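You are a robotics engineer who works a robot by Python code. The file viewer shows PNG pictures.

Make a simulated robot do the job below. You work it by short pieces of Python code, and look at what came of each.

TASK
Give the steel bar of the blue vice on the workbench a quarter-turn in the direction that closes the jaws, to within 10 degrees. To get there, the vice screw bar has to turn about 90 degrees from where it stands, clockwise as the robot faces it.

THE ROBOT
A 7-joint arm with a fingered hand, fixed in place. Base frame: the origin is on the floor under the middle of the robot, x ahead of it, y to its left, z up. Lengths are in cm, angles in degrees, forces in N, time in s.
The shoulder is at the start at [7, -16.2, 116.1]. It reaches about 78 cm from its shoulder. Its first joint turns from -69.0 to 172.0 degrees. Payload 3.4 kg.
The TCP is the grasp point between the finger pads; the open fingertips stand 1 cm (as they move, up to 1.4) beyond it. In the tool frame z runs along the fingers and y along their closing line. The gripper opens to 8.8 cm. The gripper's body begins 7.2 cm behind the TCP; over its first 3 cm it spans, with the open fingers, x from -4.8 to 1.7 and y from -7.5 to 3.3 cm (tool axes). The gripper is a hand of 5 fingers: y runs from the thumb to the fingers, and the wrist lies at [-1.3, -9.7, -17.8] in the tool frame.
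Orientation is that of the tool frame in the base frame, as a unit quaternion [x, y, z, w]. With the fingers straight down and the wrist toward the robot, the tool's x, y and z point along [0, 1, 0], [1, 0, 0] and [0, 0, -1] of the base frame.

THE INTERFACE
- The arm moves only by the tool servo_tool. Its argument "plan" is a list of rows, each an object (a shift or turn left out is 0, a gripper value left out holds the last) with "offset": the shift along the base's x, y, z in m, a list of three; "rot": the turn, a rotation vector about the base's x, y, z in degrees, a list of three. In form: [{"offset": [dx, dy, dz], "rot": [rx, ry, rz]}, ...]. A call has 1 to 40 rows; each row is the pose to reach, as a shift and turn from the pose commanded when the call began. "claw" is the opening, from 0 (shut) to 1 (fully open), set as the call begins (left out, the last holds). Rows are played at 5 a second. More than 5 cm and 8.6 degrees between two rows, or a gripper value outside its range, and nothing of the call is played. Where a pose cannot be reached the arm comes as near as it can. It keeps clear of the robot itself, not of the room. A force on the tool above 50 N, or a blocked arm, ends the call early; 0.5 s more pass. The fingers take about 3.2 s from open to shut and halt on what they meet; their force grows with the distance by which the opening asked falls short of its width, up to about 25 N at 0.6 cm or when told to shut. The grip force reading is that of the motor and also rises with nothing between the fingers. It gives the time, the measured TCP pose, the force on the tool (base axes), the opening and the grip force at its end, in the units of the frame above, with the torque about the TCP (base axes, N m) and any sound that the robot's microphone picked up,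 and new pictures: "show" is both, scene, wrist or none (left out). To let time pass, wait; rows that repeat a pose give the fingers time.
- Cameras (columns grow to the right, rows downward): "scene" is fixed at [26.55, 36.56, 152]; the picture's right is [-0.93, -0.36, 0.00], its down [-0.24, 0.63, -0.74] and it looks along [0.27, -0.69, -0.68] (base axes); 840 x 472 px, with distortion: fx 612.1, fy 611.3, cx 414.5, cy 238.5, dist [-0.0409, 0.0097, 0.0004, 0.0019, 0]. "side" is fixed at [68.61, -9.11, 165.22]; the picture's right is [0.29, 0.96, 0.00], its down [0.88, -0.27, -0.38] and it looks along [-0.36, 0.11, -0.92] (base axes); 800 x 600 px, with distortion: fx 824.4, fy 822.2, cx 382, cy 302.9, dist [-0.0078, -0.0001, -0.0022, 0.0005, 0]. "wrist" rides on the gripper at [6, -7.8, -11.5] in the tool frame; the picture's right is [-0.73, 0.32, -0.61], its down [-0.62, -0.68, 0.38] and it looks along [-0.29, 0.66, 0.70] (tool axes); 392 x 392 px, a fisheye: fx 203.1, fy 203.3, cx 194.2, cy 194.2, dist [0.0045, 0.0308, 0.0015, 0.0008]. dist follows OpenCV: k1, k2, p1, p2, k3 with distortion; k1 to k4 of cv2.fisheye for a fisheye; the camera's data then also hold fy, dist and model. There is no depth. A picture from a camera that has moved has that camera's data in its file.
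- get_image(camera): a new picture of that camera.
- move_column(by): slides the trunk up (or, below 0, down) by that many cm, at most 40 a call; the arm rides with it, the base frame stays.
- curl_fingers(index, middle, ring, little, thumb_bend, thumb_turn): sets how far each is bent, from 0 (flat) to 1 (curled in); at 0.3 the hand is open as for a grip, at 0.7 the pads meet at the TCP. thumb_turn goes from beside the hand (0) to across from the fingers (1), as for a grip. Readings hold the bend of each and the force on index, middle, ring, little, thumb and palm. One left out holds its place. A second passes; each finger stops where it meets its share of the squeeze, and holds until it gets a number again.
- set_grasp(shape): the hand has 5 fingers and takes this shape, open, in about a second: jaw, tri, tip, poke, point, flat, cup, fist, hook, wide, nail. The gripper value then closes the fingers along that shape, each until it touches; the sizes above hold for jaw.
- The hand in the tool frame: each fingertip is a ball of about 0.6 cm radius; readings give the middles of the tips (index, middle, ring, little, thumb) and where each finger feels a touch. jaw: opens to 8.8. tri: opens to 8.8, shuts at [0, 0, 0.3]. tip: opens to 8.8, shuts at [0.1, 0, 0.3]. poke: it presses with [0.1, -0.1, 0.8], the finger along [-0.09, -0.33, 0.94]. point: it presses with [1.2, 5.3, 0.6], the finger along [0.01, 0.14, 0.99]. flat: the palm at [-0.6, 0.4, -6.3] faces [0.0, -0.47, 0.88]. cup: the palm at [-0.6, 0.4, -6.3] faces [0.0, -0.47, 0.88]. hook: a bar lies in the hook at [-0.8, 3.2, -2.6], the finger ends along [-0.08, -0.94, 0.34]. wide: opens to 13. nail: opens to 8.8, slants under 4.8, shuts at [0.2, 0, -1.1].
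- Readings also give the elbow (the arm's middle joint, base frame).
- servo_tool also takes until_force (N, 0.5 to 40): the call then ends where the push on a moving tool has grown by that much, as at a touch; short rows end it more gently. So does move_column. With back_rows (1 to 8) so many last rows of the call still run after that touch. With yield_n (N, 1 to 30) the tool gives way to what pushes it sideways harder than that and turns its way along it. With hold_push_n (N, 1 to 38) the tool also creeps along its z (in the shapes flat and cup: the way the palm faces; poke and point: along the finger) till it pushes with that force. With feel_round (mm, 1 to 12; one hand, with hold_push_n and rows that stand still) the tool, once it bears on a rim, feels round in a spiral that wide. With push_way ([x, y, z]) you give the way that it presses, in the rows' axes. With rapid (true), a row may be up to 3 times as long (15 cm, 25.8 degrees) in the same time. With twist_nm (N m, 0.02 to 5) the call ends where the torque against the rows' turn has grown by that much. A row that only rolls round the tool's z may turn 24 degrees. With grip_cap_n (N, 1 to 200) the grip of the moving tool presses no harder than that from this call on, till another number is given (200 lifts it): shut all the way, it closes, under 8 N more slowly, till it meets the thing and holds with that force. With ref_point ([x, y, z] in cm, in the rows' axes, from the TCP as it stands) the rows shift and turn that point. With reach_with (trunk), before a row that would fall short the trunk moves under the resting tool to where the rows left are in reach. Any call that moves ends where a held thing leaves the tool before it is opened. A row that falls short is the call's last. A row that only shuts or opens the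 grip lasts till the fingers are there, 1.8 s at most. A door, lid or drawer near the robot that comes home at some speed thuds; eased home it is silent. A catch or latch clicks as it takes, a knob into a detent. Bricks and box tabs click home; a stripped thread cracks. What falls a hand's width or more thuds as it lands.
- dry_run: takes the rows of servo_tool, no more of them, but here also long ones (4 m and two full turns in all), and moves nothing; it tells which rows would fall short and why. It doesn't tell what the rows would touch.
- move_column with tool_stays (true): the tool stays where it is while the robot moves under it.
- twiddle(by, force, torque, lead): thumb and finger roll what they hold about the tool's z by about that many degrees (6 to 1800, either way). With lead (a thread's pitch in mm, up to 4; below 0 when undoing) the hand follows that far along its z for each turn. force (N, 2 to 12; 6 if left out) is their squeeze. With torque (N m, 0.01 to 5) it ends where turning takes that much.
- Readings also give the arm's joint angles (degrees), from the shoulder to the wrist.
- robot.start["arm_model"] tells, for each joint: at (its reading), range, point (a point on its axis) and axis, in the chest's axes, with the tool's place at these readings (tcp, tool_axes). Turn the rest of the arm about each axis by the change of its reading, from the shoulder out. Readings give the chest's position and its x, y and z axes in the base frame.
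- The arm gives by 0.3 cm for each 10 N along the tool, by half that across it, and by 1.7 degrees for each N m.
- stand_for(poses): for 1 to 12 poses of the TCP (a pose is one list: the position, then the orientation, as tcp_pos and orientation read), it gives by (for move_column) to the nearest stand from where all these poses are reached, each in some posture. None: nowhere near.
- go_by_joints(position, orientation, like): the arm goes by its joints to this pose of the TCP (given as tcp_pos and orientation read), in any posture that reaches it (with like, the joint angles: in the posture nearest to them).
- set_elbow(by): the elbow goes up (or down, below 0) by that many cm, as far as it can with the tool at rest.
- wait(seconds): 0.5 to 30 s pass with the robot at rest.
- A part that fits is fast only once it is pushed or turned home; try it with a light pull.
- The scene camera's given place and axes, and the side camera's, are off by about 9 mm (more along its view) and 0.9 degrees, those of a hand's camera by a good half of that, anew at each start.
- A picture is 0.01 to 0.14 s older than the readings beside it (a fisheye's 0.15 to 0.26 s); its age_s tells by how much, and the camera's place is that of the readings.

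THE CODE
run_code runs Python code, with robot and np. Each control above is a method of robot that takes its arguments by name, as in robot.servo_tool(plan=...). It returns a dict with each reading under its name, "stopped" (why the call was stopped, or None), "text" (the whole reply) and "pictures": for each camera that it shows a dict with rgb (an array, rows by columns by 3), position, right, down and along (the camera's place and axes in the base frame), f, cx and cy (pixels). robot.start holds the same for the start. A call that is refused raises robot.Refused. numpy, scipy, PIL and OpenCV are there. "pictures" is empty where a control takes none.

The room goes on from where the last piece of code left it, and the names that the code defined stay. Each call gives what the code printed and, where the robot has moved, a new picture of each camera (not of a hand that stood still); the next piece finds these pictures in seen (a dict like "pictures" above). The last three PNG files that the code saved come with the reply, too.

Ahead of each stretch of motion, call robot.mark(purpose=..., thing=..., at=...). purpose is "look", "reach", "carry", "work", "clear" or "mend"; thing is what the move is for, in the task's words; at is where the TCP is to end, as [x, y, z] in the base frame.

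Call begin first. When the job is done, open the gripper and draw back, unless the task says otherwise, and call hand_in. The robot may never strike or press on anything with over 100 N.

Request:
begin()

```text
The code runs in /workdir/runs/start0.
clock: 0.0
tcp_pos: [49.97, -22.59, 111.07]
orientation: [0.707, 0.707, 0.0, 0.0]
force: [0.0, -0.1, 0.1]
ft_torque: [-0.01, 0.04, -0.03]
opening: 8.76
grip_force: 0.0
shape: jaw
bend: [0.3, 0.3, 0.3, 0.3, 0.3, 0.97]
finger forces: [0.0, 0.0, 0.1, 0.1, 0.0, 0.0]
fingertips: [[0.56, 4.88, 0.24], [-0.92, 5.05, 0.32], [-2.32, 4.97, 0.03], [-3.56, 4.79, -1.6], [-0.08, -4.95, 0.11]]
joint angles: [109.8, 62.1, -88.3, 113.2, -102.8, 80.9, -128.0]
elbow: [23.17, -42.24, 122.04]
trunk travel left (down, up): [-64.7, 29.3]
chest position: [-0.04, -0.25, 116.04]
chest axes: [[1.0, 0.0, -0.0006], [0.0, 1.0, 0.002], [0.0006, -0.002, 1.0]]
at 0 s; pictures: scene, wrist, side
```

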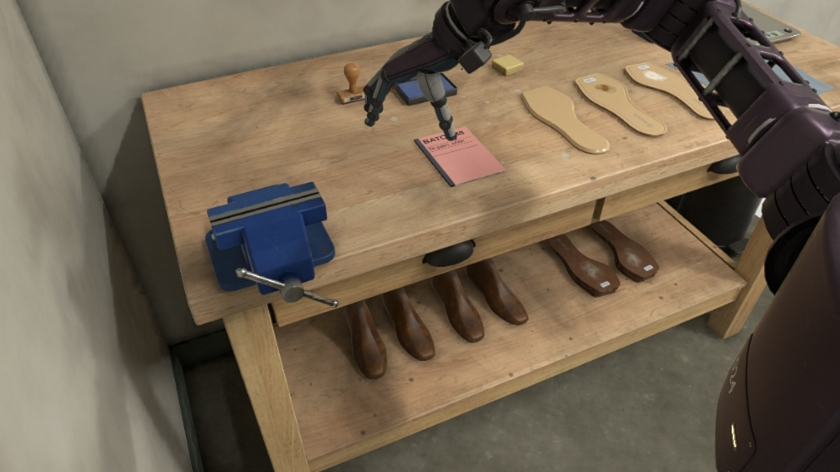

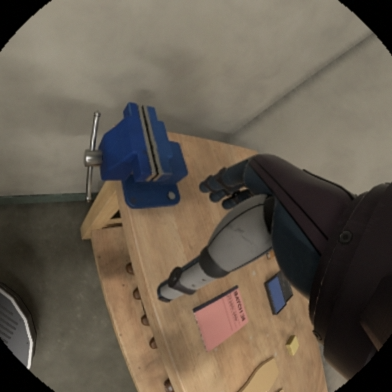

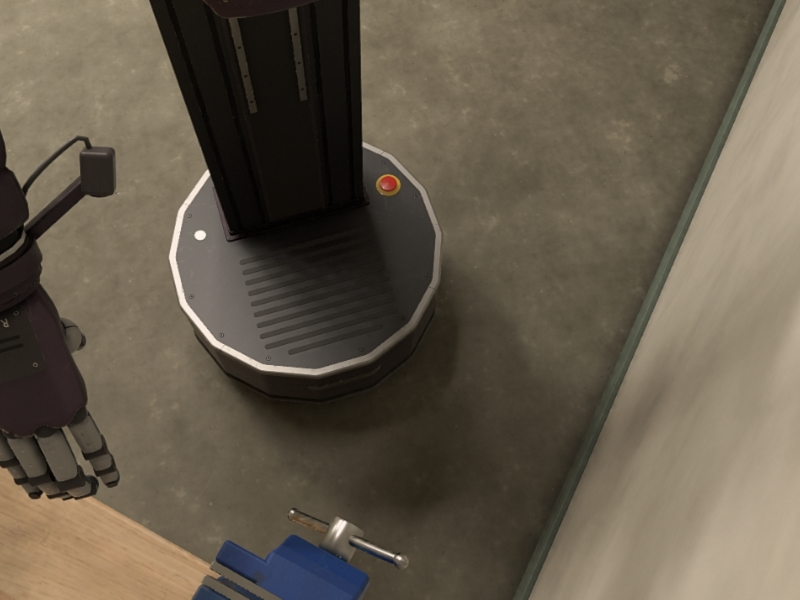

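```python
from PIL import Image
import cv2, json
S=robot.start
print(S.keys())
print(S['arm_model'])
P=S['pictures']
for k,p in P.items():
    print(k,{a:b for a,b in p.items() if a!='rgb'})
def crop(p,box,s,name):
    im=Image.fromarray(p['rgb']).crop(box)
    im=im.resize((im.width*s,im.height*s),Image.BICUBIC); im.save(name)
crop(P['scene'],(190,170,360,330),6,'a.png')
crop(P['side'],(260,480,430,600),6,'b.png')
crop(P['wrist'],(70,90,200,220),7,'c.png')
```

```text
dict_keys(['stopped', 'text', 'clock', 'tcp_pos', 'orientation', 'force', 'ft_torque', 'opening', 'grip_force', 'shape', 'bend', 'finger forces', 'fingertips', 'joint angles', 'elbow', 'trunk travel left (down, up)', 'chest position', 'chest axes', 'pictures', 'arm_model'])
{'at': [109.83, 62.08, -88.29, 113.22, -102.82, 80.89, -128.02], 'range': [[-66.0, 170.0], [-23.0, 147.0], [-147.0, 147.0], [2.0, 144.0], [-164.0, 164.0], [-81.0, 81.0], [-172.0, 172.0]], 'point': [[6.93, -9.28, 0.02], [6.93, -15.93, 0.04], [11.01, -24.12, 1.53], [22.87, -41.89, 5.94], [29.8, -37.17, 8.71], [40.1, -23.34, 12.93], [43.42, -23.35, 8.54]], 'axis': [[0.0, -1.0, 0.002], [0.3398, -0.0019, -0.9405], [0.4403, -0.8833, 0.1609], [-0.3645, -0.0121, 0.9311], [0.5805, 0.7789, 0.2374], [-0.6291, 0.6141, -0.4766], [0.6023, -0.0024, -0.7982]], 'slides': [False, False, False, False, False, False, False], 'tcp': [49.8, -22.14, -4.85], 'tool_axes': [[-0.0005, 1.0, -0.0034], [1.0, 0.0005, 0.0007], [0.0007, -0.0034, -1.0]]}
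scene {'position': array([ 26.55,  36.56, 152.  ]), 'right': array([-0.9324, -0.3615,  0.    ]), 'down': array([-0.2443,  0.63  , -0.7372]), 'along': array([ 0.2665, -0.6873, -0.6757]), 'f': 612.1, 'cx': 414.5, 'cy': 238.5, 'fy': 611.3, 'dist': array([-0.0409,  0.0097,  0.0004,  0.0019,  0.    ]), 'model': 'radial', 'age_s': 0.068}
wrist {'position': array([ 42.11, -16.67, 122.62]), 'right': array([ 0.3238, -0.7262,  0.6064]), 'down': array([-0.6817, -0.6235, -0.3828]), 'along': array([ 0.6561, -0.2894, -0.697 ]), 'f': 203.1, 'cx': 194.2, 'cy': 194.2, 'fy': 203.3, 'dist': array([0.0045, 0.0308, 0.0015, 0.0008]), 'model': 'fisheye', 'age_s': 0.219}
side {'position': array([ 68.61,  -9.11, 165.22]), 'right': array([0.2928, 0.9562, 0.    ]), 'down': array([ 0.8843, -0.2708, -0.3803]), 'along': array([-0.3636,  0.1114, -0.9249]), 'f': 824.4, 'cx': 382.0, 'cy': 302.9, 'fy': 822.2, 'dist': array([-0.0078, -0.0001, -0.0022,  0.0005,  0.    ]), 'model': 'radial', 'age_s': 0.096}
at 0 s; pictures: a.png, b.png, c.png
```

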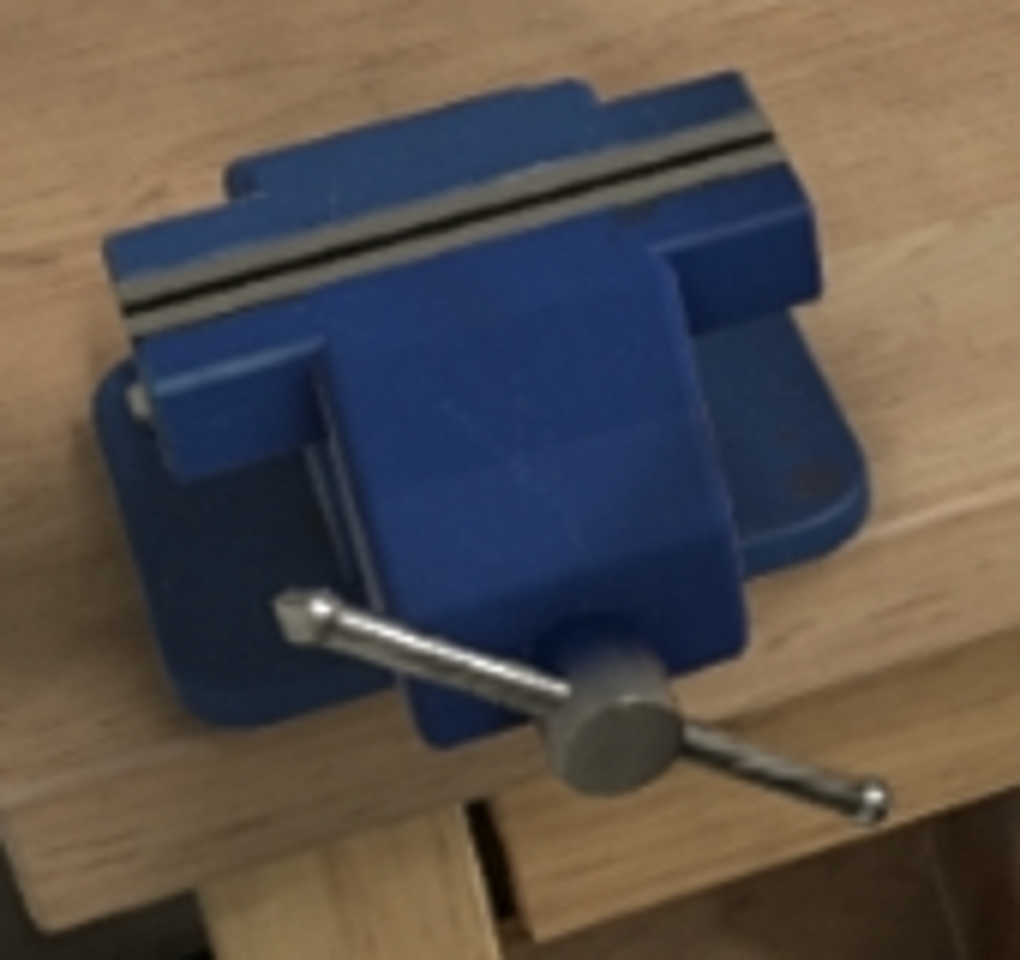

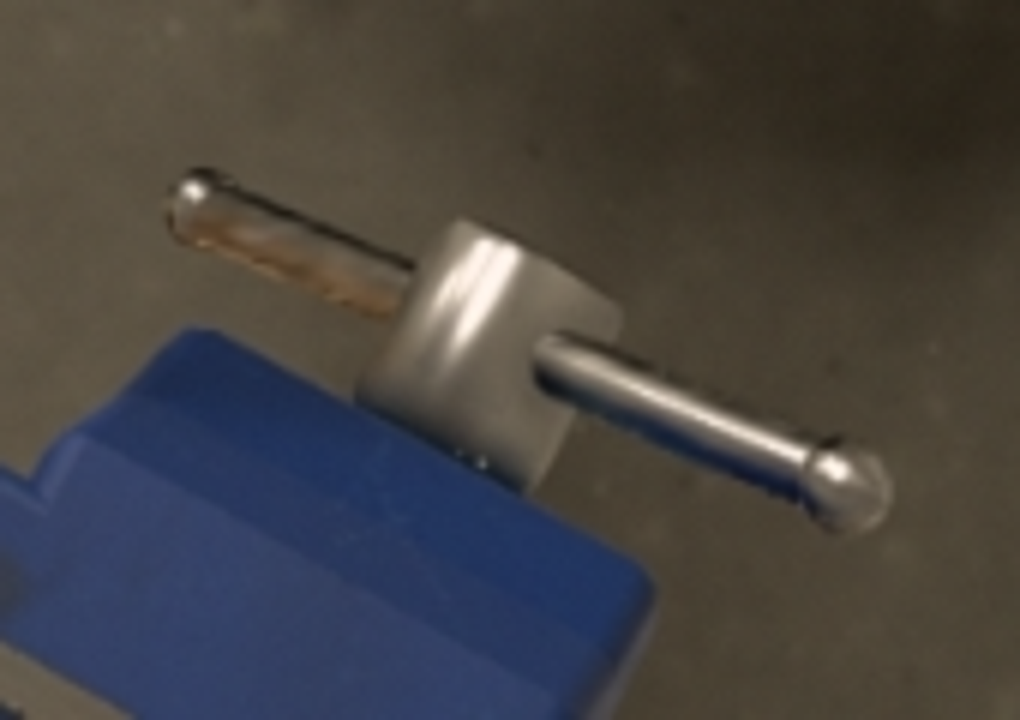

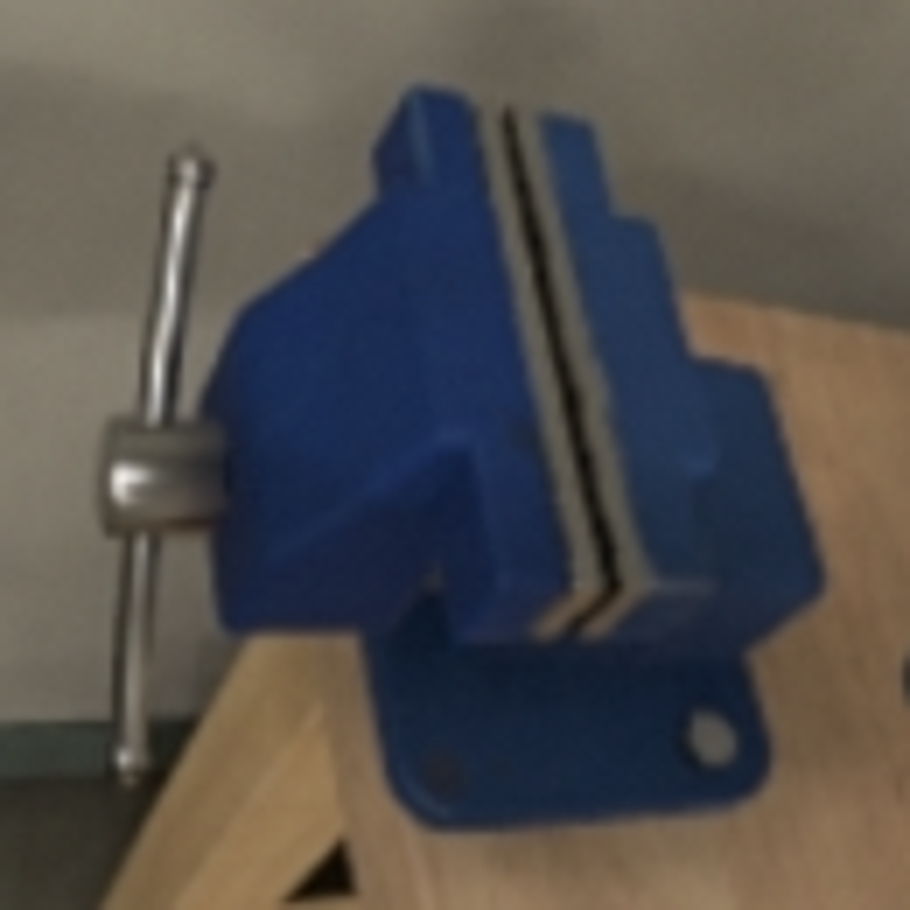

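```python
from scipy.spatial.transform import Rotation as Rot
np.set_printoptions(precision=3,suppress=True)
def K(p): return np.array([[p['f'],0,p['cx']],[0,p['fy'],p['cy']],[0,0,1.]])
def ray(p,uv):
    a=np.array(uv,float).reshape(1,1,2)
    if p['model']=='fisheye': n=cv2.fisheye.undistortPoints(a,K(p),np.array(p['dist']))[0,0]
    else: n=cv2.undistortPoints(a,K(p),np.array(p['dist']))[0,0]
    d=n[0]*np.array(p['right'])+n[1]*np.array(p['down'])+np.array(p['along'])
    return np.array(p['position']),d/np.linalg.norm(d)
def proj(p,X):
    X=np.atleast_2d(X)-p['position']
    c=X@np.array([p['right'],p['down'],p['along']]).T
    if p['model']=='fisheye': u=cv2.fisheye.projectPoints(c.reshape(-1,1,3),np.zeros(3),np.zeros(3),K(p),np.array(p['dist']))[0]
    else: u=cv2.projectPoints(c.reshape(-1,1,3),np.zeros(3),np.zeros(3),K(p),np.array(p['dist']))[0]
    return u.reshape(-1,2)
def tri(rs):
    A=np.zeros((3,3));b=np.zeros(3)
    for o,d in rs:
        M=np.eye(3)-np.outer(d,d);A+=M;b+=M@o
    X=np.linalg.solve(A,b)
    return X,[round(float(np.linalg.norm(np.cross(X-o,d))),2) for o,d in rs]
sc=lambda u,v:(190+u/6-.5,170+v/6-.5)
si=lambda u,v:(260+u/6-.5,480+v/6-.5)
wr=lambda u,v:(70+u/7-.5,90+v/7-.5)
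obs={'A':dict(scene=sc(305,617),side=si(848,487),wrist=wr(190,168)),
'B':dict(scene=sc(871,803),side=si(203,208),wrist=wr(128,765)),
'hubface':dict(scene=sc(620,745),side=si(540,280),wrist=wr(103,478)),
'jawL':dict(scene=sc(124,311),wrist=wr(507,106)),
'jawR':dict(scene=sc(775,136),wrist=wr(614,587))}
for k,o in obs.items():
    print(k,*tri([ray(P[c],uv) for c,uv in o.items()]))
    if len(o)==3:
        for pr in (('scene','side'),('scene','wrist'),('side','wrist')):
            print('   ',pr,*tri([ray(P[c],o[c]) for c in pr]))
R0=Rot.from_quat(S['orientation'])
tips=R0.apply(S['fingertips'])+S['tcp_pos']
print(tips)
for c in P: print(c,proj(P[c],tips))
def overlay(p,pts,box,s,name):
    im=np.array(Image.fromarray(p['rgb']).crop(box).resize(((box[2]-box[0])*s,(box[3]-box[1])*s),Image.BICUBIC))
    for u in proj(p,pts):
        cv2.circle(im,(int((u[0]+.5-box[0])*s),int((u[1]+.5-box[1])*s)),4,(0,255,0),1)
    Image.fromarray(im).save(name)
overlay(P['scene'],tips,(340,20,500,160),6,'a.png')
overlay(P['side'],tips,(0,300,160,520),5,'b.png')
overlay(P['wrist'],tips,(140,140,300,320),6,'c.png')
```

```text
A [64.495 -5.351 98.349] [1.25, 1.16, 0.17]
    ('scene', 'side') [64.432 -5.203 98.598] [1.2, 1.2]
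    ('scene', 'wrist') [65.733 -5.055 97.41 ] [0.32, 0.32]
    ('side', 'wrist') [63.606 -6.019 99.27 ] [0.06, 0.06]
B [ 56.79  -12.993  87.996] [0.99, 1.1, 0.16]
    ('scene', 'side') [ 56.726 -13.054  87.81 ] [1.04, 1.04]
    ('scene', 'wrist') [ 57.609 -12.833  86.961] [0.18, 0.18]
    ('side', 'wrist') [ 56.22  -13.399  89.895] [0.24, 0.24]
hubface [59.941 -8.44  93.156] [1.03, 1.01, 0.03]
    ('scene', 'side') [59.946 -8.42  93.206] [1.02, 1.02]
    ('scene', 'wrist') [60.78  -8.188 92.32 ] [0.31, 0.31]
    ('side', 'wrist') [59.274 -8.95  94.306] [0.18, 0.18]
jawL [72.649 -9.497 99.849] [0.48, 0.48]
jawR [ 61.808 -19.351 100.582] [0.44, 0.44]
[[ 54.85 -22.03 110.83]
 [ 55.02 -23.51 110.75]
 [ 54.94 -24.91 111.04]
 [ 54.76 -26.15 112.67]
 [ 45.02 -22.67 110.96]]
scene [[372.482 129.799]
 [376.098 124.118]
 [381.054 116.76 ]
 [385.824 101.028]
 [449.457 142.179]]
wrist [[203.913 184.908]
 [215.272 194.285]
 [227.417 202.995]
 [248.699 206.288]
 [166.172 292.738]]
side [[131.938 485.591]
 [110.399 494.904]
 [ 87.457 499.291]
 [ 58.869 498.185]
 [ 96.338 352.093]]
at 0 s; pictures: a.png, b.png, c.png
```

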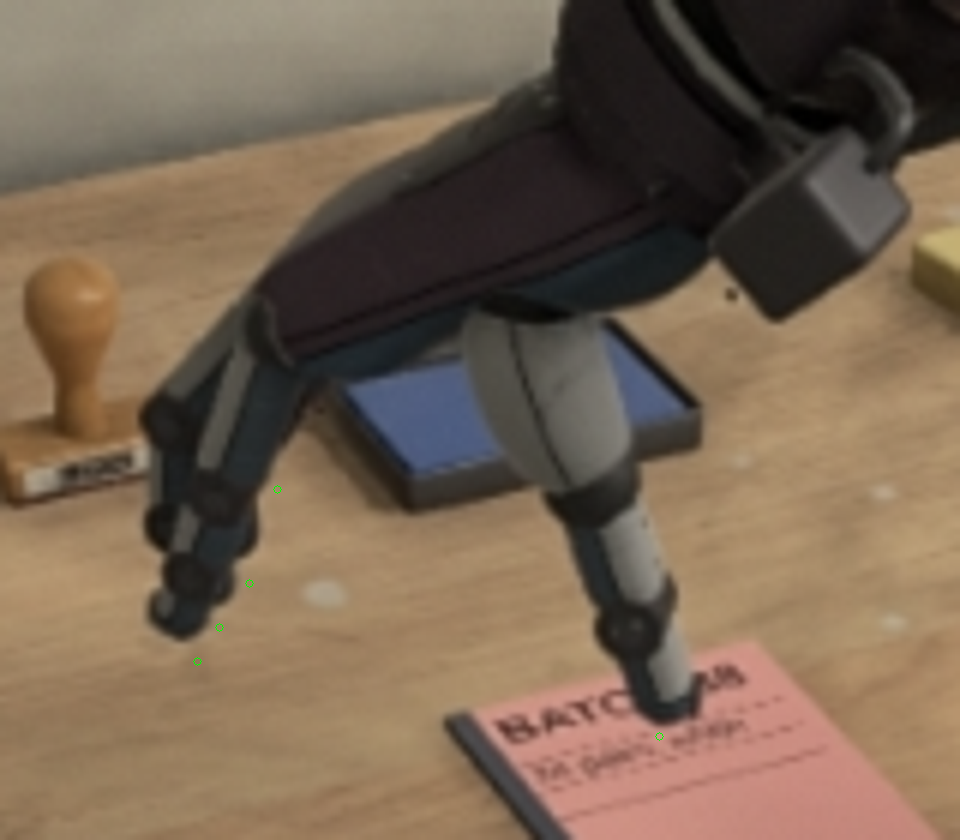

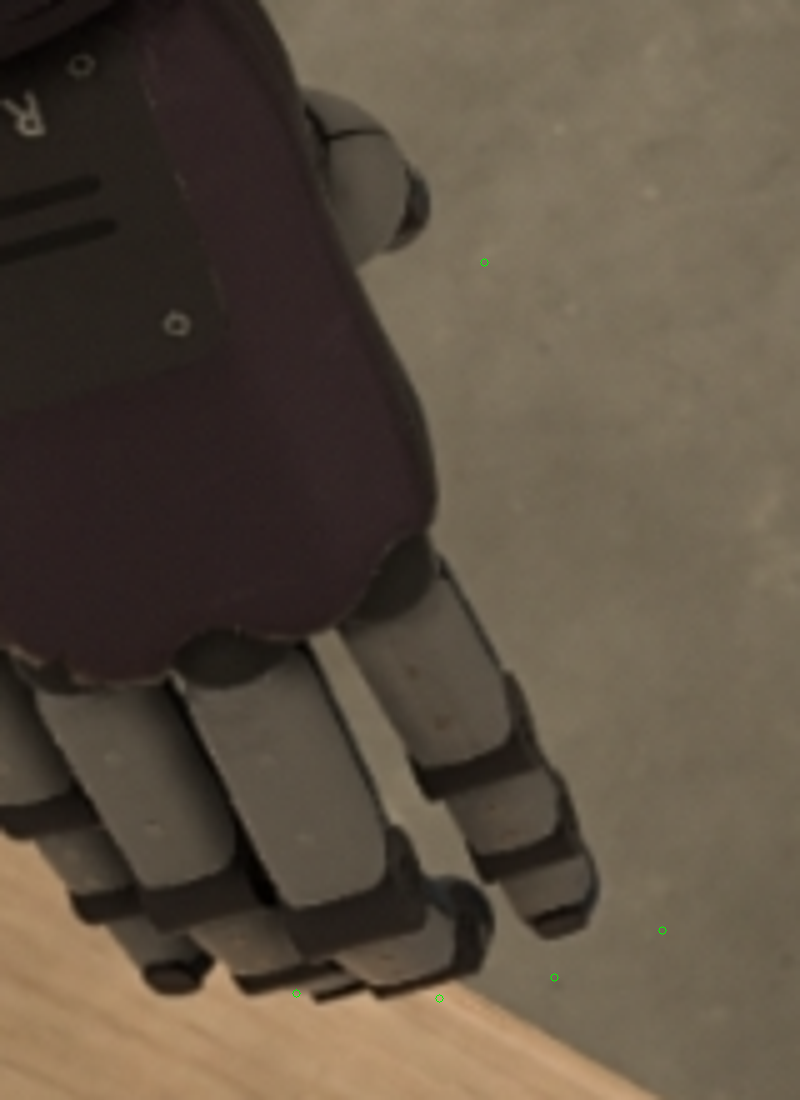

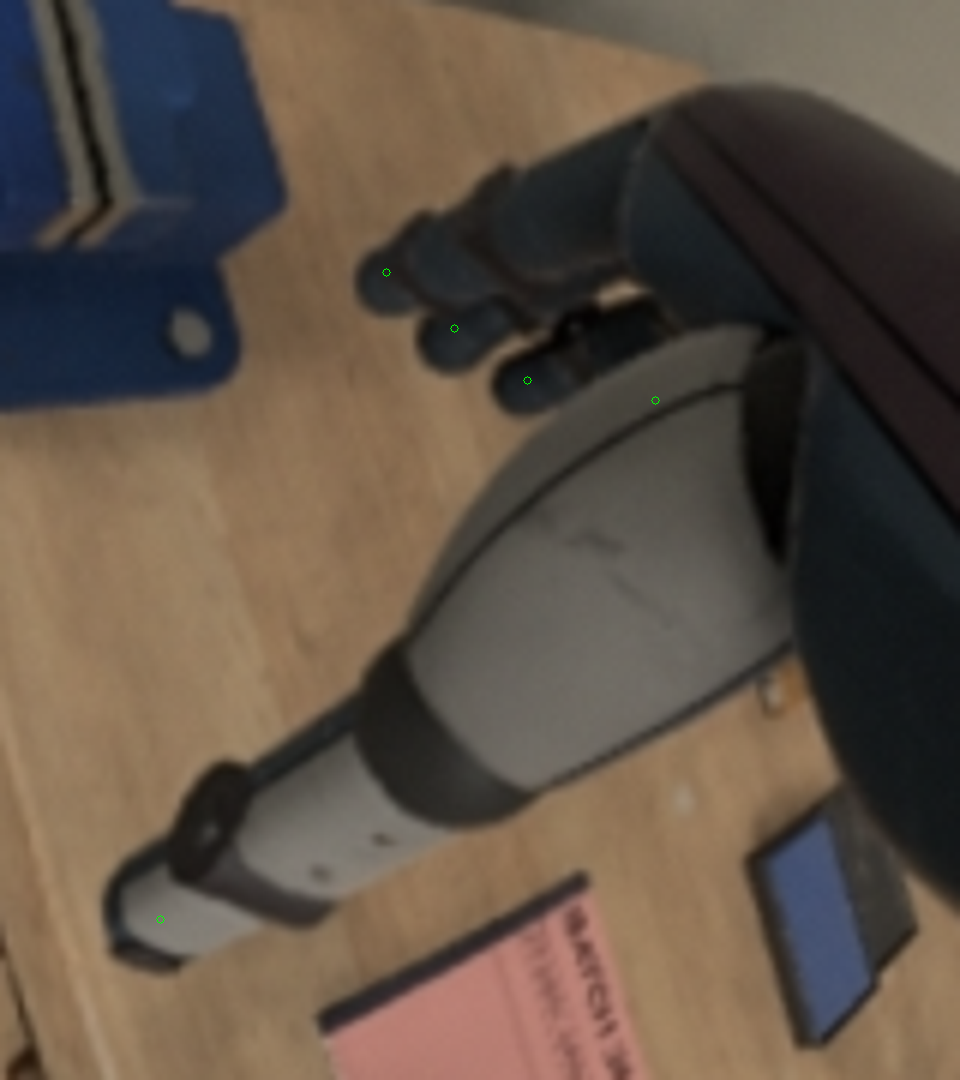

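```python
from scipy.optimize import least_squares
def adj(p,x):
    q=dict(p); r=Rot.from_rotvec(np.radians(x[3:6]))
    M=np.array([p['right'],p['down'],p['along']]).T
    q['position']=np.array(p['position'])+M@x[:3]
    M2=M@r.as_matrix()
    q['right'],q['down'],q['along']=M2.T
    return q
f=lambda b,s:(lambda u,v:(b[0]+u/s-.5,b[1]+v/s-.5))
a1=f((340,20),6);b1=f((0,300),5);c1=f((140,140),6)
known=[('scene',P['scene'],tips[0],a1(180,610),1),('scene',P['scene'],tips[4],a1(664,692),1),
('side',P['side'],tips[0],b1(555,890),1.5),('side',P['side'],tips[3],b1(175,958),1.5),('side',P['side'],tips[4],b1(388,207),2),
('wrist',P['wrist'],tips[0],c1(388,282),1),('wrist',P['wrist'],tips[1],c1(450,340),1),('wrist',P['wrist'],tips[2],c1(523,384),1),('wrist',P['wrist'],tips[4],c1(157,917),1.5)]
cams=['scene','side','wrist']
names=list(obs)
X0=np.array([tri([ray(P[c],uv) for c,uv in obs[k].items()])[0] for k in names])
def res(x):
    cx={c:x[6*i:6*i+6] for i,c in enumerate(cams)}; X=dict(zip(names,x[18:].reshape(-1,3)))
    r=[]
    for c in cams:
        s=0.55 if c=='wrist' else 1
        r+=list(cx[c]/(s*np.array([.45,.45,.7,.52,.52,.52])))
    for c,p,Xk,uv,s in known: r+=list((proj(adj(p,cx[c]),Xk)[0]-uv)/s)
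    for k in names:
        for c,uv in obs[k].items(): r+=list((proj(adj(P[c],cx[c]),X[k])[0]-uv)/(1.2 if k=='hubface' else .6))
    r.append((X['jawL'][2]-X['jawR'][2])/.05)
    return np.array(r)
sol=least_squares(res,np.r_[np.zeros(18),X0.ravel()])
print(sol.cost,sol.x[:18].reshape(3,6))
CX={c:sol.x[6*i:6*i+6] for i,c in enumerate(cams)}
X=dict(zip(names,sol.x[18:].reshape(-1,3)));print(X)
cov=np.linalg.inv(sol.jac.T@sol.jac);print(np.sqrt(np.diag(cov))[18:].reshape(-1,3))
d=X['A']-X['B'];print(np.linalg.norm(d),(X['A']+X['B'])/2,np.degrees(np.arctan2(d[1],d[0])),np.degrees(np.arcsin(d[2]/np.linalg.norm(d))))
d=X['jawL']-X['jawR'];print(np.linalg.norm(d),np.degrees(np.arctan2(d[1],d[0])))
def onz(p,uv,z):
    o,d=ray(p,uv);return o+d*(z-o[2])/d[2]
Q={c:adj(P[c],CX[c]) for c in cams}
crop(P['scene'],(130,160,480,400),3,'a.png')
crop(P['side'],(0,440,440,600),3,'b.png')
crop(P['wrist'],(60,90,260,392),4,'c.png')
```

```text
17.684620372468896 [[-0.038  0.032  2.332 -0.383  0.124  0.176]
 [ 0.694  0.062  0.103 -0.642  0.731  0.129]
 [ 0.077 -0.085 -0.438  0.141 -0.278 -0.135]]
{'A': array([64.747, -4.832, 97.932]), 'B': array([ 57.158, -12.496,  87.164]), 'hubface': array([60.323, -7.912, 92.527]), 'jawL': array([ 71.469,  -9.166, 100.348]), 'jawR': array([ 61.455, -19.085, 100.361])}
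[[0.159 0.133 0.215]
 [0.134 0.129 0.29 ]
 [0.159 0.146 0.297]
 [0.222 0.142 0.208]
 [0.162 0.126 0.207]]
15.240744534116903 [60.953 -8.664 92.548] 45.28160362415091 44.95311302082735
14.094901940406483 44.723760885037485
at 0 s; pictures: a.png, b.png, c.png
```

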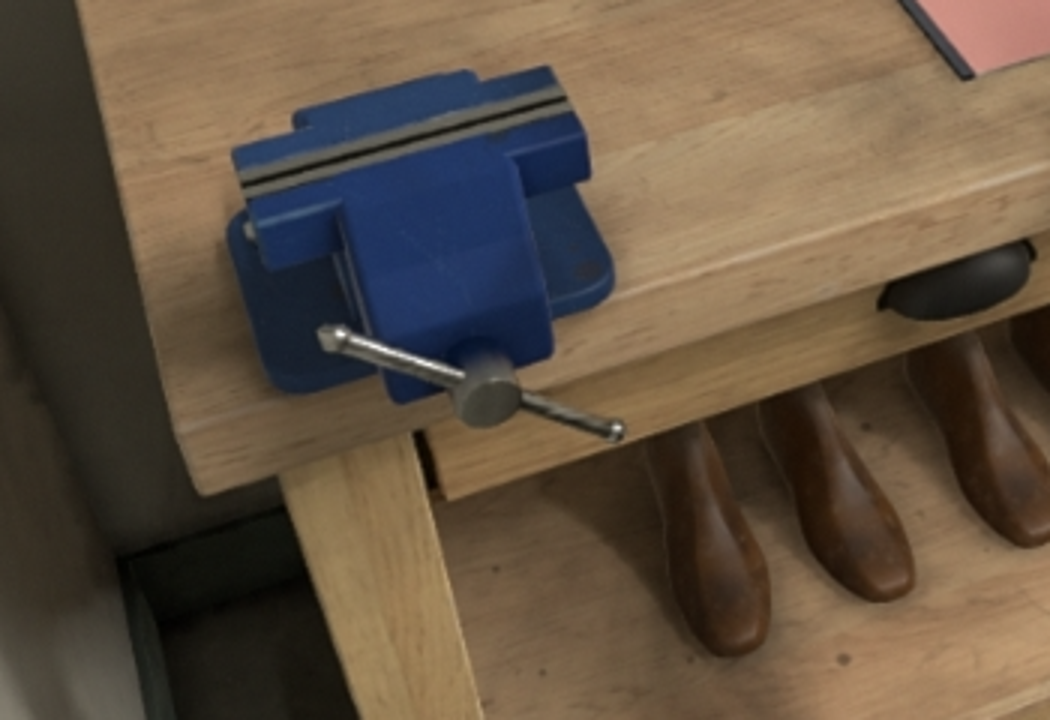

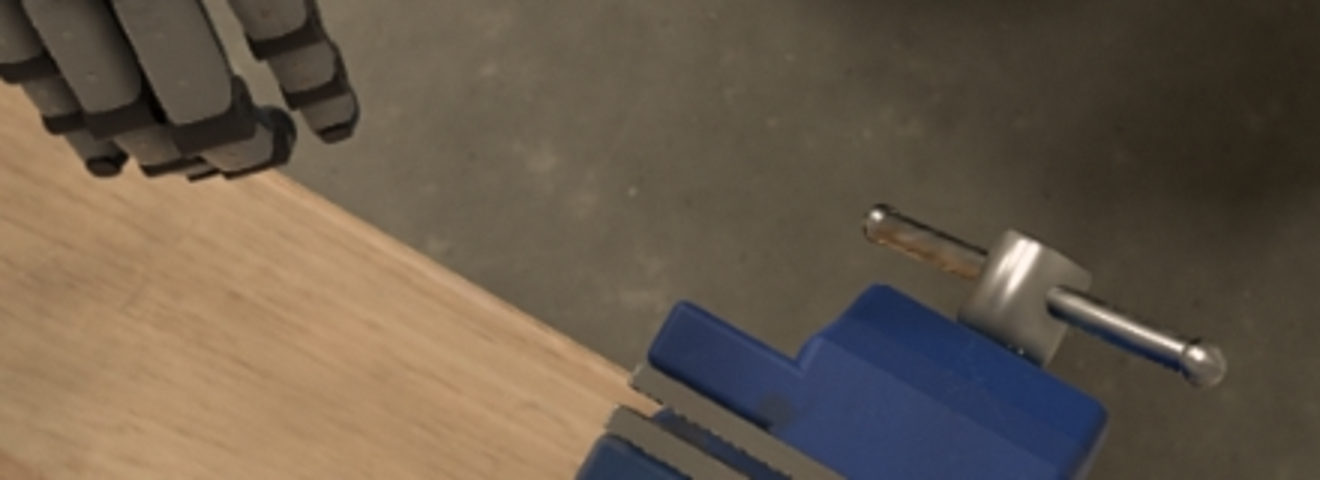

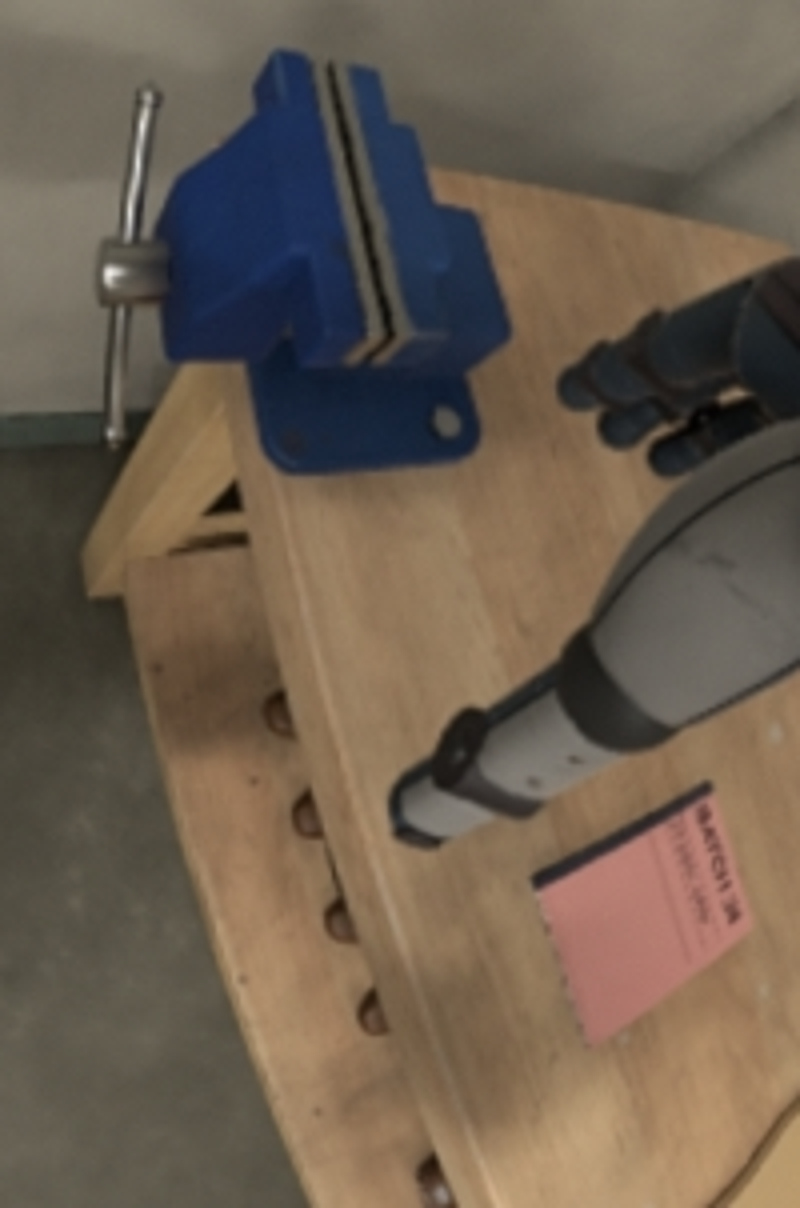

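```python
C=(X['A']+X['B'])/2
yaw=np.radians(45.0)
U=np.array([np.cos(yaw),np.sin(yaw),0]);N=np.array([np.sin(yaw),-np.cos(yaw),0]);Z=np.array([0,0,1.])
V=np.array([U,N,Z])
loc=lambda p:(np.array(p)-C)@V.T
# body corners
s3=f((130,160),3);d3=f((0,440),3);w4=f((60,90),4)
for nm,o in {'frontTopR':dict(scene=sc(735,528),side=si(205,328)),'frontTopL':dict(scene=sc(400,622),side=si(655,578)),
 'frontBotR':dict(scene=sc(746,650),wrist=wr(222,630))}.items():
    x,e=tri([ray(Q[c],uv) for c,uv in o.items()]);print(nm,loc(x),e)
for z in (86,87,88,89):
    print(z,[loc(onz(Q['scene'],s3(*uv),z)) for uv in ((178,437),(1040,168))],[loc(onz(Q['side'],d3(*uv),z)) for uv in ((285,172),(630,372))],[loc(onz(Q['wrist'],w4(*uv),z)) for uv in ((275,520),(470,1130))])
def er(th): t=np.radians(th);return np.cos(t)*U+np.sin(t)*Z
def gpose(th,r=4.7,depth=0.2):
    x=-er(th);z=N;y=np.cross(z,x)
    return C+r*er(th)+depth*N,Rot.from_matrix(np.array([x,y,z]).T)
def rows(poses,p0,r0):
    return [dict(offset=[float(v) for v in (p-p0)/100],rot=[float(v) for v in (r*r0.inv()).as_rotvec(degrees=True)]) for p,r in poses]
p0=np.array(S['tcp_pos'])
poses=[gpose(45,depth=-6),gpose(45)]+[gpose(t) for t in range(55,146,10)]
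r=robot.dry_run(plan=rows(poses,p0,R0));print(r)
print(robot.stand_for(poses=[list(p)+list(q.as_quat()) for p,q in poses]))
```

```text
frontTopR [-3.577  1.939  2.36 ] [0.13, 0.13]
frontTopL [3.58  1.988 2.487] [0.0, 0.0]
frontBotR [-3.497  1.98  -1.365] [0.04, 0.04]
86 [array([13.119,  8.963, -6.548]), array([-32.456,   9.535,  -6.548])] [array([-22.917,   7.277,  -6.548]), array([-10.132,   7.374,  -6.548])] [array([-9.784,  7.951, -6.548]), array([-42.704,   8.551,  -6.548])]
87 [array([13.024,  7.974, -5.548]), array([-31.843,   8.537,  -5.548])] [array([-22.555,   7.254,  -5.548]), array([-9.932,  7.349, -5.548])] [array([-10.034,   7.523,  -5.548]), array([-42.065,   8.106,  -5.548])]
88 [array([12.929,  6.985, -4.548]), array([-31.23 ,   7.539,  -4.548])] [array([-22.193,   7.23 ,  -4.548]), array([-9.731,  7.325, -4.548])] [array([-10.284,   7.094,  -4.548]), array([-41.425,   7.662,  -4.548])]
89 [array([12.834,  5.996, -3.548]), array([-30.618,   6.541,  -3.548])] [array([-21.831,   7.207,  -3.548]), array([-9.531,  7.3  , -3.548])] [array([-10.534,   6.666,  -3.548]), array([-40.786,   7.217,  -3.548])]
{'stopped': None, 'text': 'would fall short: row 6, 7, 8, 9, 10, 11, 12 (row 6: joint 3, 6 at its end (1 is at the shoulder); short by 1.0 cm and 11.0 degrees; another posture of the arm reaches the last pose; with reach_with the robot looks for a place from which the rows are in reach)\nfingertips at the last pose, as now bent (base frame): [[60.7, -9.3, 99.0], [60.0, -10.1, 99.9], [59.0, -10.7, 100.7], [57.0, -10.4, 101.3], [56.3, -13.5, 91.2]]', 'would fall short': 'row 6, 7, 8, 9, 10, 11, 12 (row 6: joint 3, 6 at its end (1 is at the shoulder); short by 1.0 cm and 11.0 degrees; another posture of the arm reaches the last pose; with reach_with the robot looks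 for a place from which the rows are in reach)', 'fingertips at the last pose, as now bent (base frame)': [[60.7, -9.3, 99.0], [60.0, -10.1, 99.9], [59.0, -10.7, 100.7], [57.0, -10.4, 101.3], [56.3, -13.5, 91.2]], 'pictures': {}}
{'stopped': None, 'text': 'by: 0.0', 'by': 0.0, 'pictures': {}}
at 0 s; pictures: scene, wrist, side
```

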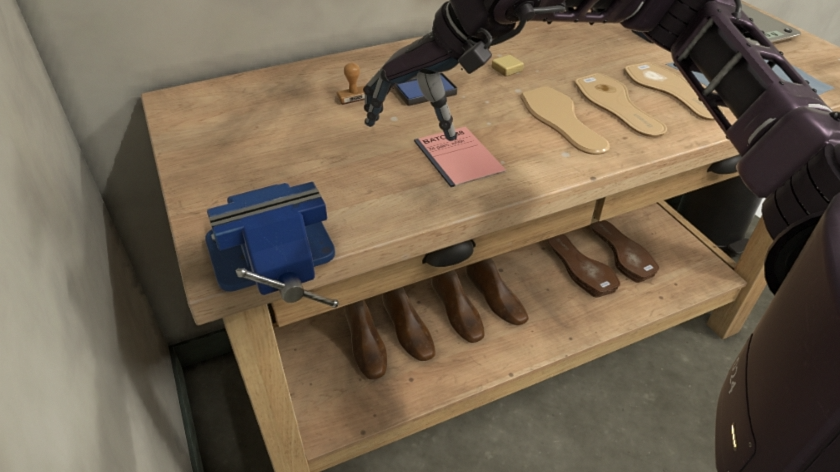

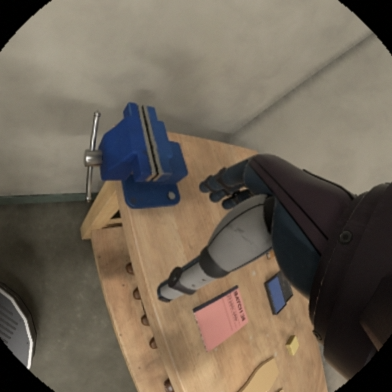

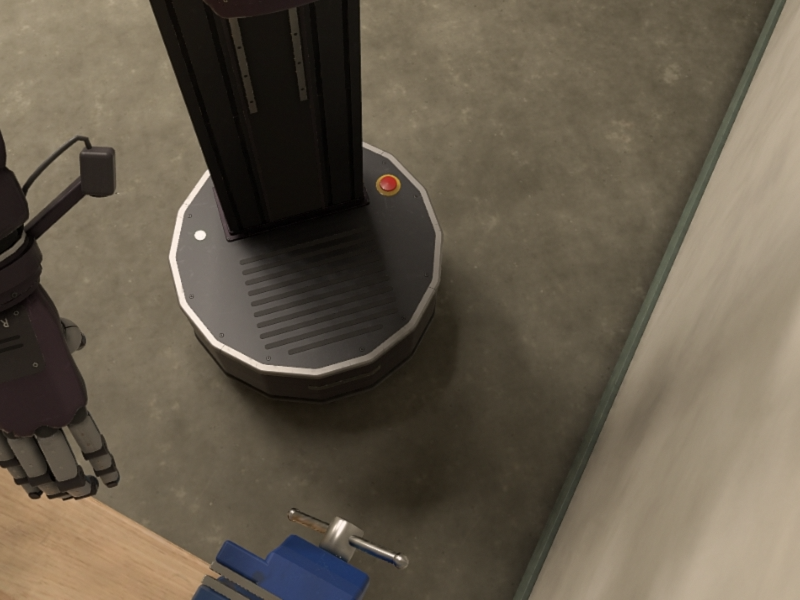

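```python
AM=S['arm_model'];q_at=np.array(AM['at']);RNG=np.array(AM['range']);PT=np.array(AM['point']);AX=np.array(AM['axis']);AX/=np.linalg.norm(AX,axis=1)[:,None]
T0=np.array(AM['tcp']);TA=np.array(AM['tool_axes']).T
CH=np.array(S['chest position']);CA=np.array(S['chest axes']).T
def fk(q,dz=0,full=False):
    R=np.eye(3);t=np.zeros(3);pts=[];axs=[]
    for i in range(7):
        pts.append(R@PT[i]+t);axs.append(R@AX[i])
        Ri=cv2.Rodrigues(AX[i]*np.radians(q[i]-q_at[i]))[0]
        t=t+R@(PT[i]-Ri@PT[i]);R=R@Ri
    o=CH+[0,0,dz]
    p=CA@(R@T0+t)+o;M=CA@R@TA
    if full: return p,M,np.array(pts)@CA.T+o,np.array(axs)@CA.T
    return p,M
def ik(p,r,q,dz=0,it=60,w=1.0):
    q=np.array(q,float);Rm=r.as_matrix()
    for k in range(it):
        a,M,pts,axs=fk(q,dz,True)
        e=np.r_[(p-a)/30,cv2.Rodrigues(Rm@M.T)[0].ravel()]
        J=np.vstack([np.cross(axs,a-pts).T/30,axs.T])
        Ji=J.T@np.linalg.inv(J@J.T+1e-4*np.eye(6))
        g=np.exp(np.clip(-(q-RNG[:,0])/15,-20,1))-np.exp(np.clip(-(RNG[:,1]-q)/15,-20,1))
        dq=np.degrees(Ji@e)+(np.eye(7)-Ji@J)@g*5*w*(k<it-3)
        q+=dq*min(1,10/max(1e-9,abs(dq).max()))
    return q,np.linalg.norm(e)
marg=lambda q:np.minimum(q-RNG[:,0],RNG[:,1]-q)
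from scipy.spatial.transform import Slerp
def interp(a,b,n):
    s=Slerp([0,1],Rot.concatenate([a[1],b[1]]))
    return [(a[0]+(b[0]-a[0])*t,s(t)) for t in np.linspace(0,1,n+1)[1:]]
for dz in (0,-15,-25):
    q=q_at.copy();print('dz',dz)
    path=interp((p0+[0,0,dz],R0),gpose(45,depth=-6),6)+[gpose(t) for t in range(45,146,20)]
    for p,r in path:
        q,e=ik(p,r,q,dz);print(np.round(q),round(e,3),round(marg(q).min()),np.round(loc(fk(q,dz,True)[2][3])))
```

```text
dz 0
[ 130.   48. -122.  113. -104.   67. -130.] 0.0 14 [-46.  -5.  37.]
[ 129.   34. -128.  112. -110.   67. -133.] 0.0 14 [-39.  -6.  39.]
[ 126.   21. -132.  110. -116.   68. -138.] 0.0 13 [-32.  -9.  39.]
[ 121.    9. -136.  105. -121.   69. -145.] 0.0 11 [-26. -12.  38.]
[ 115.   -1. -139.   99. -127.   72. -155.] 0.0 8 [-21. -14.  35.]
[ 109.  -10. -144.   92. -132.   72. -167.] 0.0 3 [-18. -17.  31.]
[ 107.   -3. -146.   87. -137.   66. -172.] 0.0 0 [-20. -14.  30.]
[ 105.    4. -143.   96. -156.   77. -150.] 0.0 4 [-22. -11.  29.]
[ 105.    3. -149.  100. -166.   88. -125.] 0.0 -7 [-22. -11.  29.]
[ 102.   -1. -156.   99. -170.  101. -101.] 0.0 -20 [-21. -12.  27.]
[  95.   -3. -159.   94. -170.  114.  -82.] 0.0 -33 [-20. -13.  24.]
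[  88.   -4. -160.   85. -168.  123.  -65.] 0.0 -42 [-20. -14.  20.]
dz -15
[ 134.   47. -122.  111.  -99.   68. -133.] 0.0 13 [-46.  -6.  23.]
[ 135.   33. -127.  109. -101.   67. -140.] 0.0 14 [-40.  -8.  27.]
[ 135.   21. -130.  106. -104.   67. -149.] 0.0 14 [-34. -11.  28.]
[ 135.   10. -133.  103. -107.   67. -158.] 0.0 14 [-30. -14.  29.]
[ 134.    0. -137.  100. -110.   65. -168.] 0.0 4 [-26. -18.  29.]
[ 135.   -9. -142.   98. -113.   61. -178.] 0.0 -6 [-22. -21.  28.]
[ 132.   -5. -148.   92. -117.   54. -182.] 0.0 -10 [-23. -19.  27.]
[ 128.    6. -140.  102. -140.   67. -160.] 0.0 7 [-26. -14.  26.]
[ 126.   10. -141.  110. -156.   79. -137.] 0.0 2 [-27. -12.  25.]
[ 126.    4. -151.  113. -162.   91. -108.] 0.0 -10 [-25. -14.  25.]
[ 122.   -2. -156.  112. -162.  106.  -84.] 0.0 -25 [-23. -15.  23.]
[ 116.   -4. -158.  107. -159.  119.  -65.] 0.0 -38 [-21. -15.  19.]
dz -25
[ 136.   46. -122.  110.  -97.   69. -135.] 0.0 12 [-46.  -6.  14.]
[ 139.   32. -127.  106.  -96.   68. -145.] 0.0 13 [-40.  -9.  18.]
[ 140.   21. -129.  102.  -96.   68. -157.] 0.0 13 [-36. -12.  20.]
[ 141.   11. -131.   98.  -97.   67. -169.] 0.0 3 [-32. -16.  21.]
[ 143.    2. -135.   95.  -98.   63. -183.] 0.0 -11 [-29. -19.  22.]
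[ 145.   -5. -138.   92. -100.   59. -196.] 0.0 -24 [-26. -23.  22.]
[ 140.   -0. -142.   87. -104.   54. -202.] 0.0 -30 [-27. -19.  21.]
[ 142.    5. -141.   98. -125.   57. -171.] 0.0 1 [-30. -18.  22.]
[ 138.   13. -135.  107. -146.   70. -149.] 0.0 11 [-32. -14.  20.]
[ 137.   12. -141.  113. -158.   82. -122.] 0.0 -1 [-31. -14.  20.]
[ 139.    1. -153.  115. -157.   94.  -90.] 0.0 -13 [-27. -18.  20.]
[ 134.   -4. -157.  113. -153.  108.  -67.] 0.0 -27 [-24. -18.  18.]
at 0 s; pictures: none, as the robot has not moved
```

```python
def gp(th,a=0,b=0,r=5.5,back=0):
    # a: tilt of fingers toward the hub; b: swing about the bar
    e=er(th);x=-e;z=N;y=np.cross(z,x)
    R=Rot.from_matrix(np.array([x,y,z]).T)
    R=Rot.from_rotvec(e*np.radians(b))*Rot.from_rotvec(y*np.radians(a))*R
    return C+r*e-back*R.apply([0,0,1]),R
import time;t=time.time()
for dz in (0,-12):
  for a in (0,20,40,60,90):
    out=[]
    for b in (-60,-30,0,15,30,45):
        q=q_at.copy()
        for p,r in interp((p0+[0,0,dz],R0),gp(45,a,b,back=5),4): q,e=ik(p,r,q,dz,it=15)
        m=[marg(q)]
        for th in (45,70,95,120,140):
            q,e=ik(*gp(th,a,b),q,dz,it=25);m.append(marg(q)-(100 if e>.01 else 0))
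        m=np.array(m);i=np.unravel_index(m.argmin(),m.shape)
        out.append(f"b{b}:{m.min():.0f}(s{i[0]},j{i[1]+1})")
    print(dz,'a',a,out)
print(time.time()-t)
```

```text
0 a 0 ['b-60:-123(s2,j6)', 'b-30:-22(s5,j6)', 'b0:-42(s5,j6)', 'b15:-46(s5,j6)', 'b30:-83(s5,j5)', 'b45:-69(s5,j7)']
0 a 20 ['b-60:-120(s1,j6)', 'b-30:-23(s0,j7)', 'b0:-32(s5,j6)', 'b15:-72(s5,j5)', 'b30:-95(s5,j5)', 'b45:-73(s1,j7)']
0 a 40 ['b-60:-120(s1,j6)', 'b-30:-119(s1,j7)', 'b0:-53(s5,j5)', 'b15:-81(s5,j5)', 'b30:-58(s1,j7)', 'b45:-80(s1,j7)']
0 a 60 ['b-60:-119(s1,j6)', 'b-30:-119(s1,j7)', 'b0:-143(s1,j7)', 'b15:-158(s1,j7)', 'b30:-173(s1,j7)', 'b45:-189(s1,j7)']
0 a 90 ['b-60:-112(s1,j6)', 'b-30:-108(s1,j6)', 'b0:-129(s1,j7)', 'b15:-141(s1,j7)', 'b30:-165(s2,j7)', 'b45:-176(s2,j7)']
-12 a 0 ['b-60:-135(s1,j7)', 'b-30:-12(s0,j7)', 'b0:-38(s5,j6)', 'b15:-43(s4,j5)', 'b30:-88(s5,j5)', 'b45:-75(s1,j7)']
-12 a 20 ['b-60:-124(s1,j6)', 'b-30:-24(s0,j7)', 'b0:-26(s5,j6)', 'b15:-62(s5,j5)', 'b30:-93(s5,j5)', 'b45:-78(s1,j7)']
-12 a 40 ['b-60:-125(s1,j6)', 'b-30:-100(s5,j4)', 'b0:-38(s5,j5)', 'b15:-49(s1,j7)', 'b30:-66(s1,j7)', 'b45:-85(s1,j7)']
-12 a 60 ['b-60:-124(s1,j6)', 'b-30:-121(s1,j7)', 'b0:-153(s1,j7)', 'b15:-166(s1,j7)', 'b30:-180(s1,j7)', 'b45:-204(s5,j7)']
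-12 a 90 ['b-60:-119(s1,j6)', 'b-30:-116(s1,j6)', 'b0:-132(s1,j7)', 'b15:-150(s2,j7)', 'b30:-163(s2,j7)', 'b45:-172(s2,j7)']
1.7526357173919678
at 0 s; pictures: none, as the robot has not moved
```

```python
rng=np.random.default_rng(0)
def sols(pose,dz=0,n=30):
    out=[]
    for k in range(n):
        q,e=ik(*pose,rng.uniform(RNG[:,0],RNG[:,1]),dz,it=200,w=2)
        if e<.01 and marg(q).min()>0 and not any(abs(q-o).max()<20 for o in out): out.append(q)
    return out
for a,b in ((0,0),(20,0),(0,-15),(20,-15)):
    print('a,b',a,b)
    for q0 in sols(gp(45,a,b,r=4.7,back=7)):
        q=q0.copy();m=[]
        for th in range(45,146,10):
            q,e=ik(*gp(th,a,b,r=4.7),q,0,it=10);m.append(marg(q).min())
        print(np.round(q0),np.round(q),round(min(m)),'elbow',np.round(fk(q0,0,True)[2][3]),np.round(fk(q,0,True)[2][3]))
```

```text
a,b 0 0
[ 27. -17. -29.  93. -47. -76. -88.] [  16.    3.  -30.   85. -111.  -53.   62.] 10 elbow [22. -6. 91.] [ 18. -16.  87.]
[ 109.  -11. -143.   93. -131.   73. -166.] [  88.   -4. -159.   85. -168.  124.  -66.] -43 elbow [ 36.  -9. 124.] [ 38. -13. 112.]
[ 105.   -5. -136.   93.   43.  -79.    8.] [ 30.  17. -57.  85. -87. -75.  58.] -12 elbow [ 37. -11. 122.] [ 23. -23.  91.]
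[ 26. -19. -28.  93. 132.  75.  91.] [ 21.   9. -40.  85.  79.  61. 239.] -67 elbow [22. -5. 91.] [ 20. -19.  88.]
a,b 20 0
[ 107.   -7. -130.   77.   66.  -74.   -1.] [ 46.  33. -81. 101. -61. -80.  68.] -6 elbow [ 37. -10. 123.] [ 27. -31.  97.]
a,b 0 -15
[ 31. -21. -32.  73. 114.  74. 111.] [ 19.  -3. -30.  88.  86.  61. 225.] -53 elbow [23. -4. 93.] [ 19. -13.  88.]
[ 31. -20. -32.  73. -66. -75. -69.] [ 19.  -3. -30.  88. -94. -61.  45.] 9 elbow [24. -4. 93.] [ 19. -13.  88.]
a,b 20 -15
at 0 s; pictures: none, as the robot has not moved
```

```python
qa=np.array([27,-17,-29,93,-47,-76,-88.])
for t in np.linspace(0,1,11):
    p,M,pts,_=fk(q_at+(qa-q_at)*t,0,True);print(round(t,1),np.round(loc(p),1),'z',np.round(V@M[:,2],2),'elbow',np.round(pts[3]),'wrist',np.round(loc(pts[5])))
best=[]
for rr in (5.5,-6):
 for dz in (10,0,-12,-24):
  for a in (-45,-30,-15,0,15,30):
    for b in (-40,-30,-20,-10,0):
        q=q_at.copy()
        for p,r in interp((p0+[0,0,dz],R0),gp(45,a,b,r=rr,back=4),4): q,e=ik(p,r,q,dz,it=15)
        m=[marg(q)]
        for th in (45,70,95,120,137):
            q,e=ik(*gp(th,a,b,r=rr),q,dz,it=25);m.append(marg(q)-(100 if e>.01 else 0))
        m=np.array(m);i=np.unravel_index(m.argmin(),m.shape)
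        best.append((round(m.min()),rr,dz,a,b,int(i[0]),int(i[1]+1)))
for x in sorted(best,reverse=True)[:15]:print(x)
```

```text
0.0 [-17.6   1.8  18.6] z [-0.  0. -1.] elbow [ 23. -42. 122.] wrist [-25.  -4.  36.]
0.1 [-8.5 -5.3 18.4] z [ 0.2  -0.23 -0.95] elbow [ 27. -40. 120.] wrist [-21.  -6.  35.]
0.2 [ -1.7 -13.5  20.1] z [ 0.34 -0.53 -0.78] elbow [ 30. -37. 118.] wrist [-17.  -8.  32.]
0.3 [  2.8 -20.8  23.9] z [ 0.4  -0.79 -0.46] elbow [ 33. -33. 115.] wrist [-13. -10.  30.]
0.4 [  5.2 -25.   29.2] z [ 0.38 -0.92 -0.03] elbow [ 34. -30. 111.] wrist [-10. -12.  27.]
0.5 [  6.4 -25.1  34.3] z [ 0.33 -0.84  0.44] elbow [ 35. -26. 107.] wrist [ -8. -15.  25.]
0.6 [  7.1 -20.9  36.9] z [ 0.27 -0.52  0.81] elbow [ 34. -22. 102.] wrist [ -6. -17.  22.]
0.7 [  7.5 -14.3  35.1] z [ 0.23 -0.04  0.97] elbow [ 32. -18.  98.] wrist [ -5. -19.  19.]
0.8 [ 7.3 -8.  28.1] z [0.19 0.47 0.86] elbow [ 30. -14.  95.] wrist [ -4. -21.  17.]
0.9 [ 6.  -4.7 16.7] z [0.12 0.85 0.51] elbow [ 26. -10.  93.] wrist [ -3. -23.  14.]
1.0 [ 3.1 -6.5  3.6] z [-0.01  1.    0.01] elbow [22. -6. 91.] wrist [ -3. -24.  11.]
(-3, -6, 10, 15, -20, 5, 5)
(-4, -6, -12, 30, -20, 5, 6)
(-4, -6, -24, 15, -30, 0, 6)
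(-5, -6, -24, 15, -20, 5, 6)
(-6, -6, 0, 30, -20, 5, 6)
(-6, -6, -12, 30, -30, 0, 6)
(-6, -6, -24, 30, -30, 0, 7)
(-7, -6, 10, 30, -20, 5, 5)
(-7, -6, 0, 30, -30, 0, 6)
(-7, -6, -12, 30, -10, 5, 6)
(-8, -6, -12, 15, -30, 0, 6)
(-9, -6, -24, 30, -20, 0, 7)
(-9, -6, -24, 15, -10, 5, 6)
(-10, -6, 10, 15, -10, 5, 5)
(-10, -6, 0, 30, -10, 5, 5)
at 0 s; pictures: none, as the robot has not moved
```

```python
t=time.time();found=[]
Rs=Rot.random(1500,random_state=1)
for Rm in Rs:
    M=V@Rm.as_matrix()   # columns: tool axes in (u,n,z) at mid-turn
    if M[1,2]<-0.1 or abs(M[2,1])>0.5: continue
    for rr in (6,-6):
        if M[2,2]*np.sign(rr)>0.6: continue
        for dz in (0,-15):
            pose=lambda th:(C+rr*er(th),Rot.from_rotvec(N*np.radians(th-90))*Rm)
            q=q_at.copy()
            for p,r in interp((p0+[0,0,dz],R0),pose(45),5): q,e=ik(p,r,q,dz,it=10)
            m=[]
            for th in (45,70,95,120,137):
                q,e=ik(*pose(th),q,dz,it=18);m.append(marg(q).min()-(100 if e>.01 else 0))
                if m[-1]<0:break
            if min(m)>0: found.append((round(min(m)),rr,dz,round(np.degrees((pose(45)[1]*R0.inv()).magnitude())),M))
print(time.time()-t,len(found))
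for x in sorted(found,key=lambda x:-x[4][1,2])[:60]: print(x[:4],'x',np.round(x[4][:,0],2),'y',np.round(x[4][:,1],2),'z',np.round(x[4][:,2],2))
```

```text
15.133789539337158 0
at 0 s; pictures: none, as the robot has not moved
```

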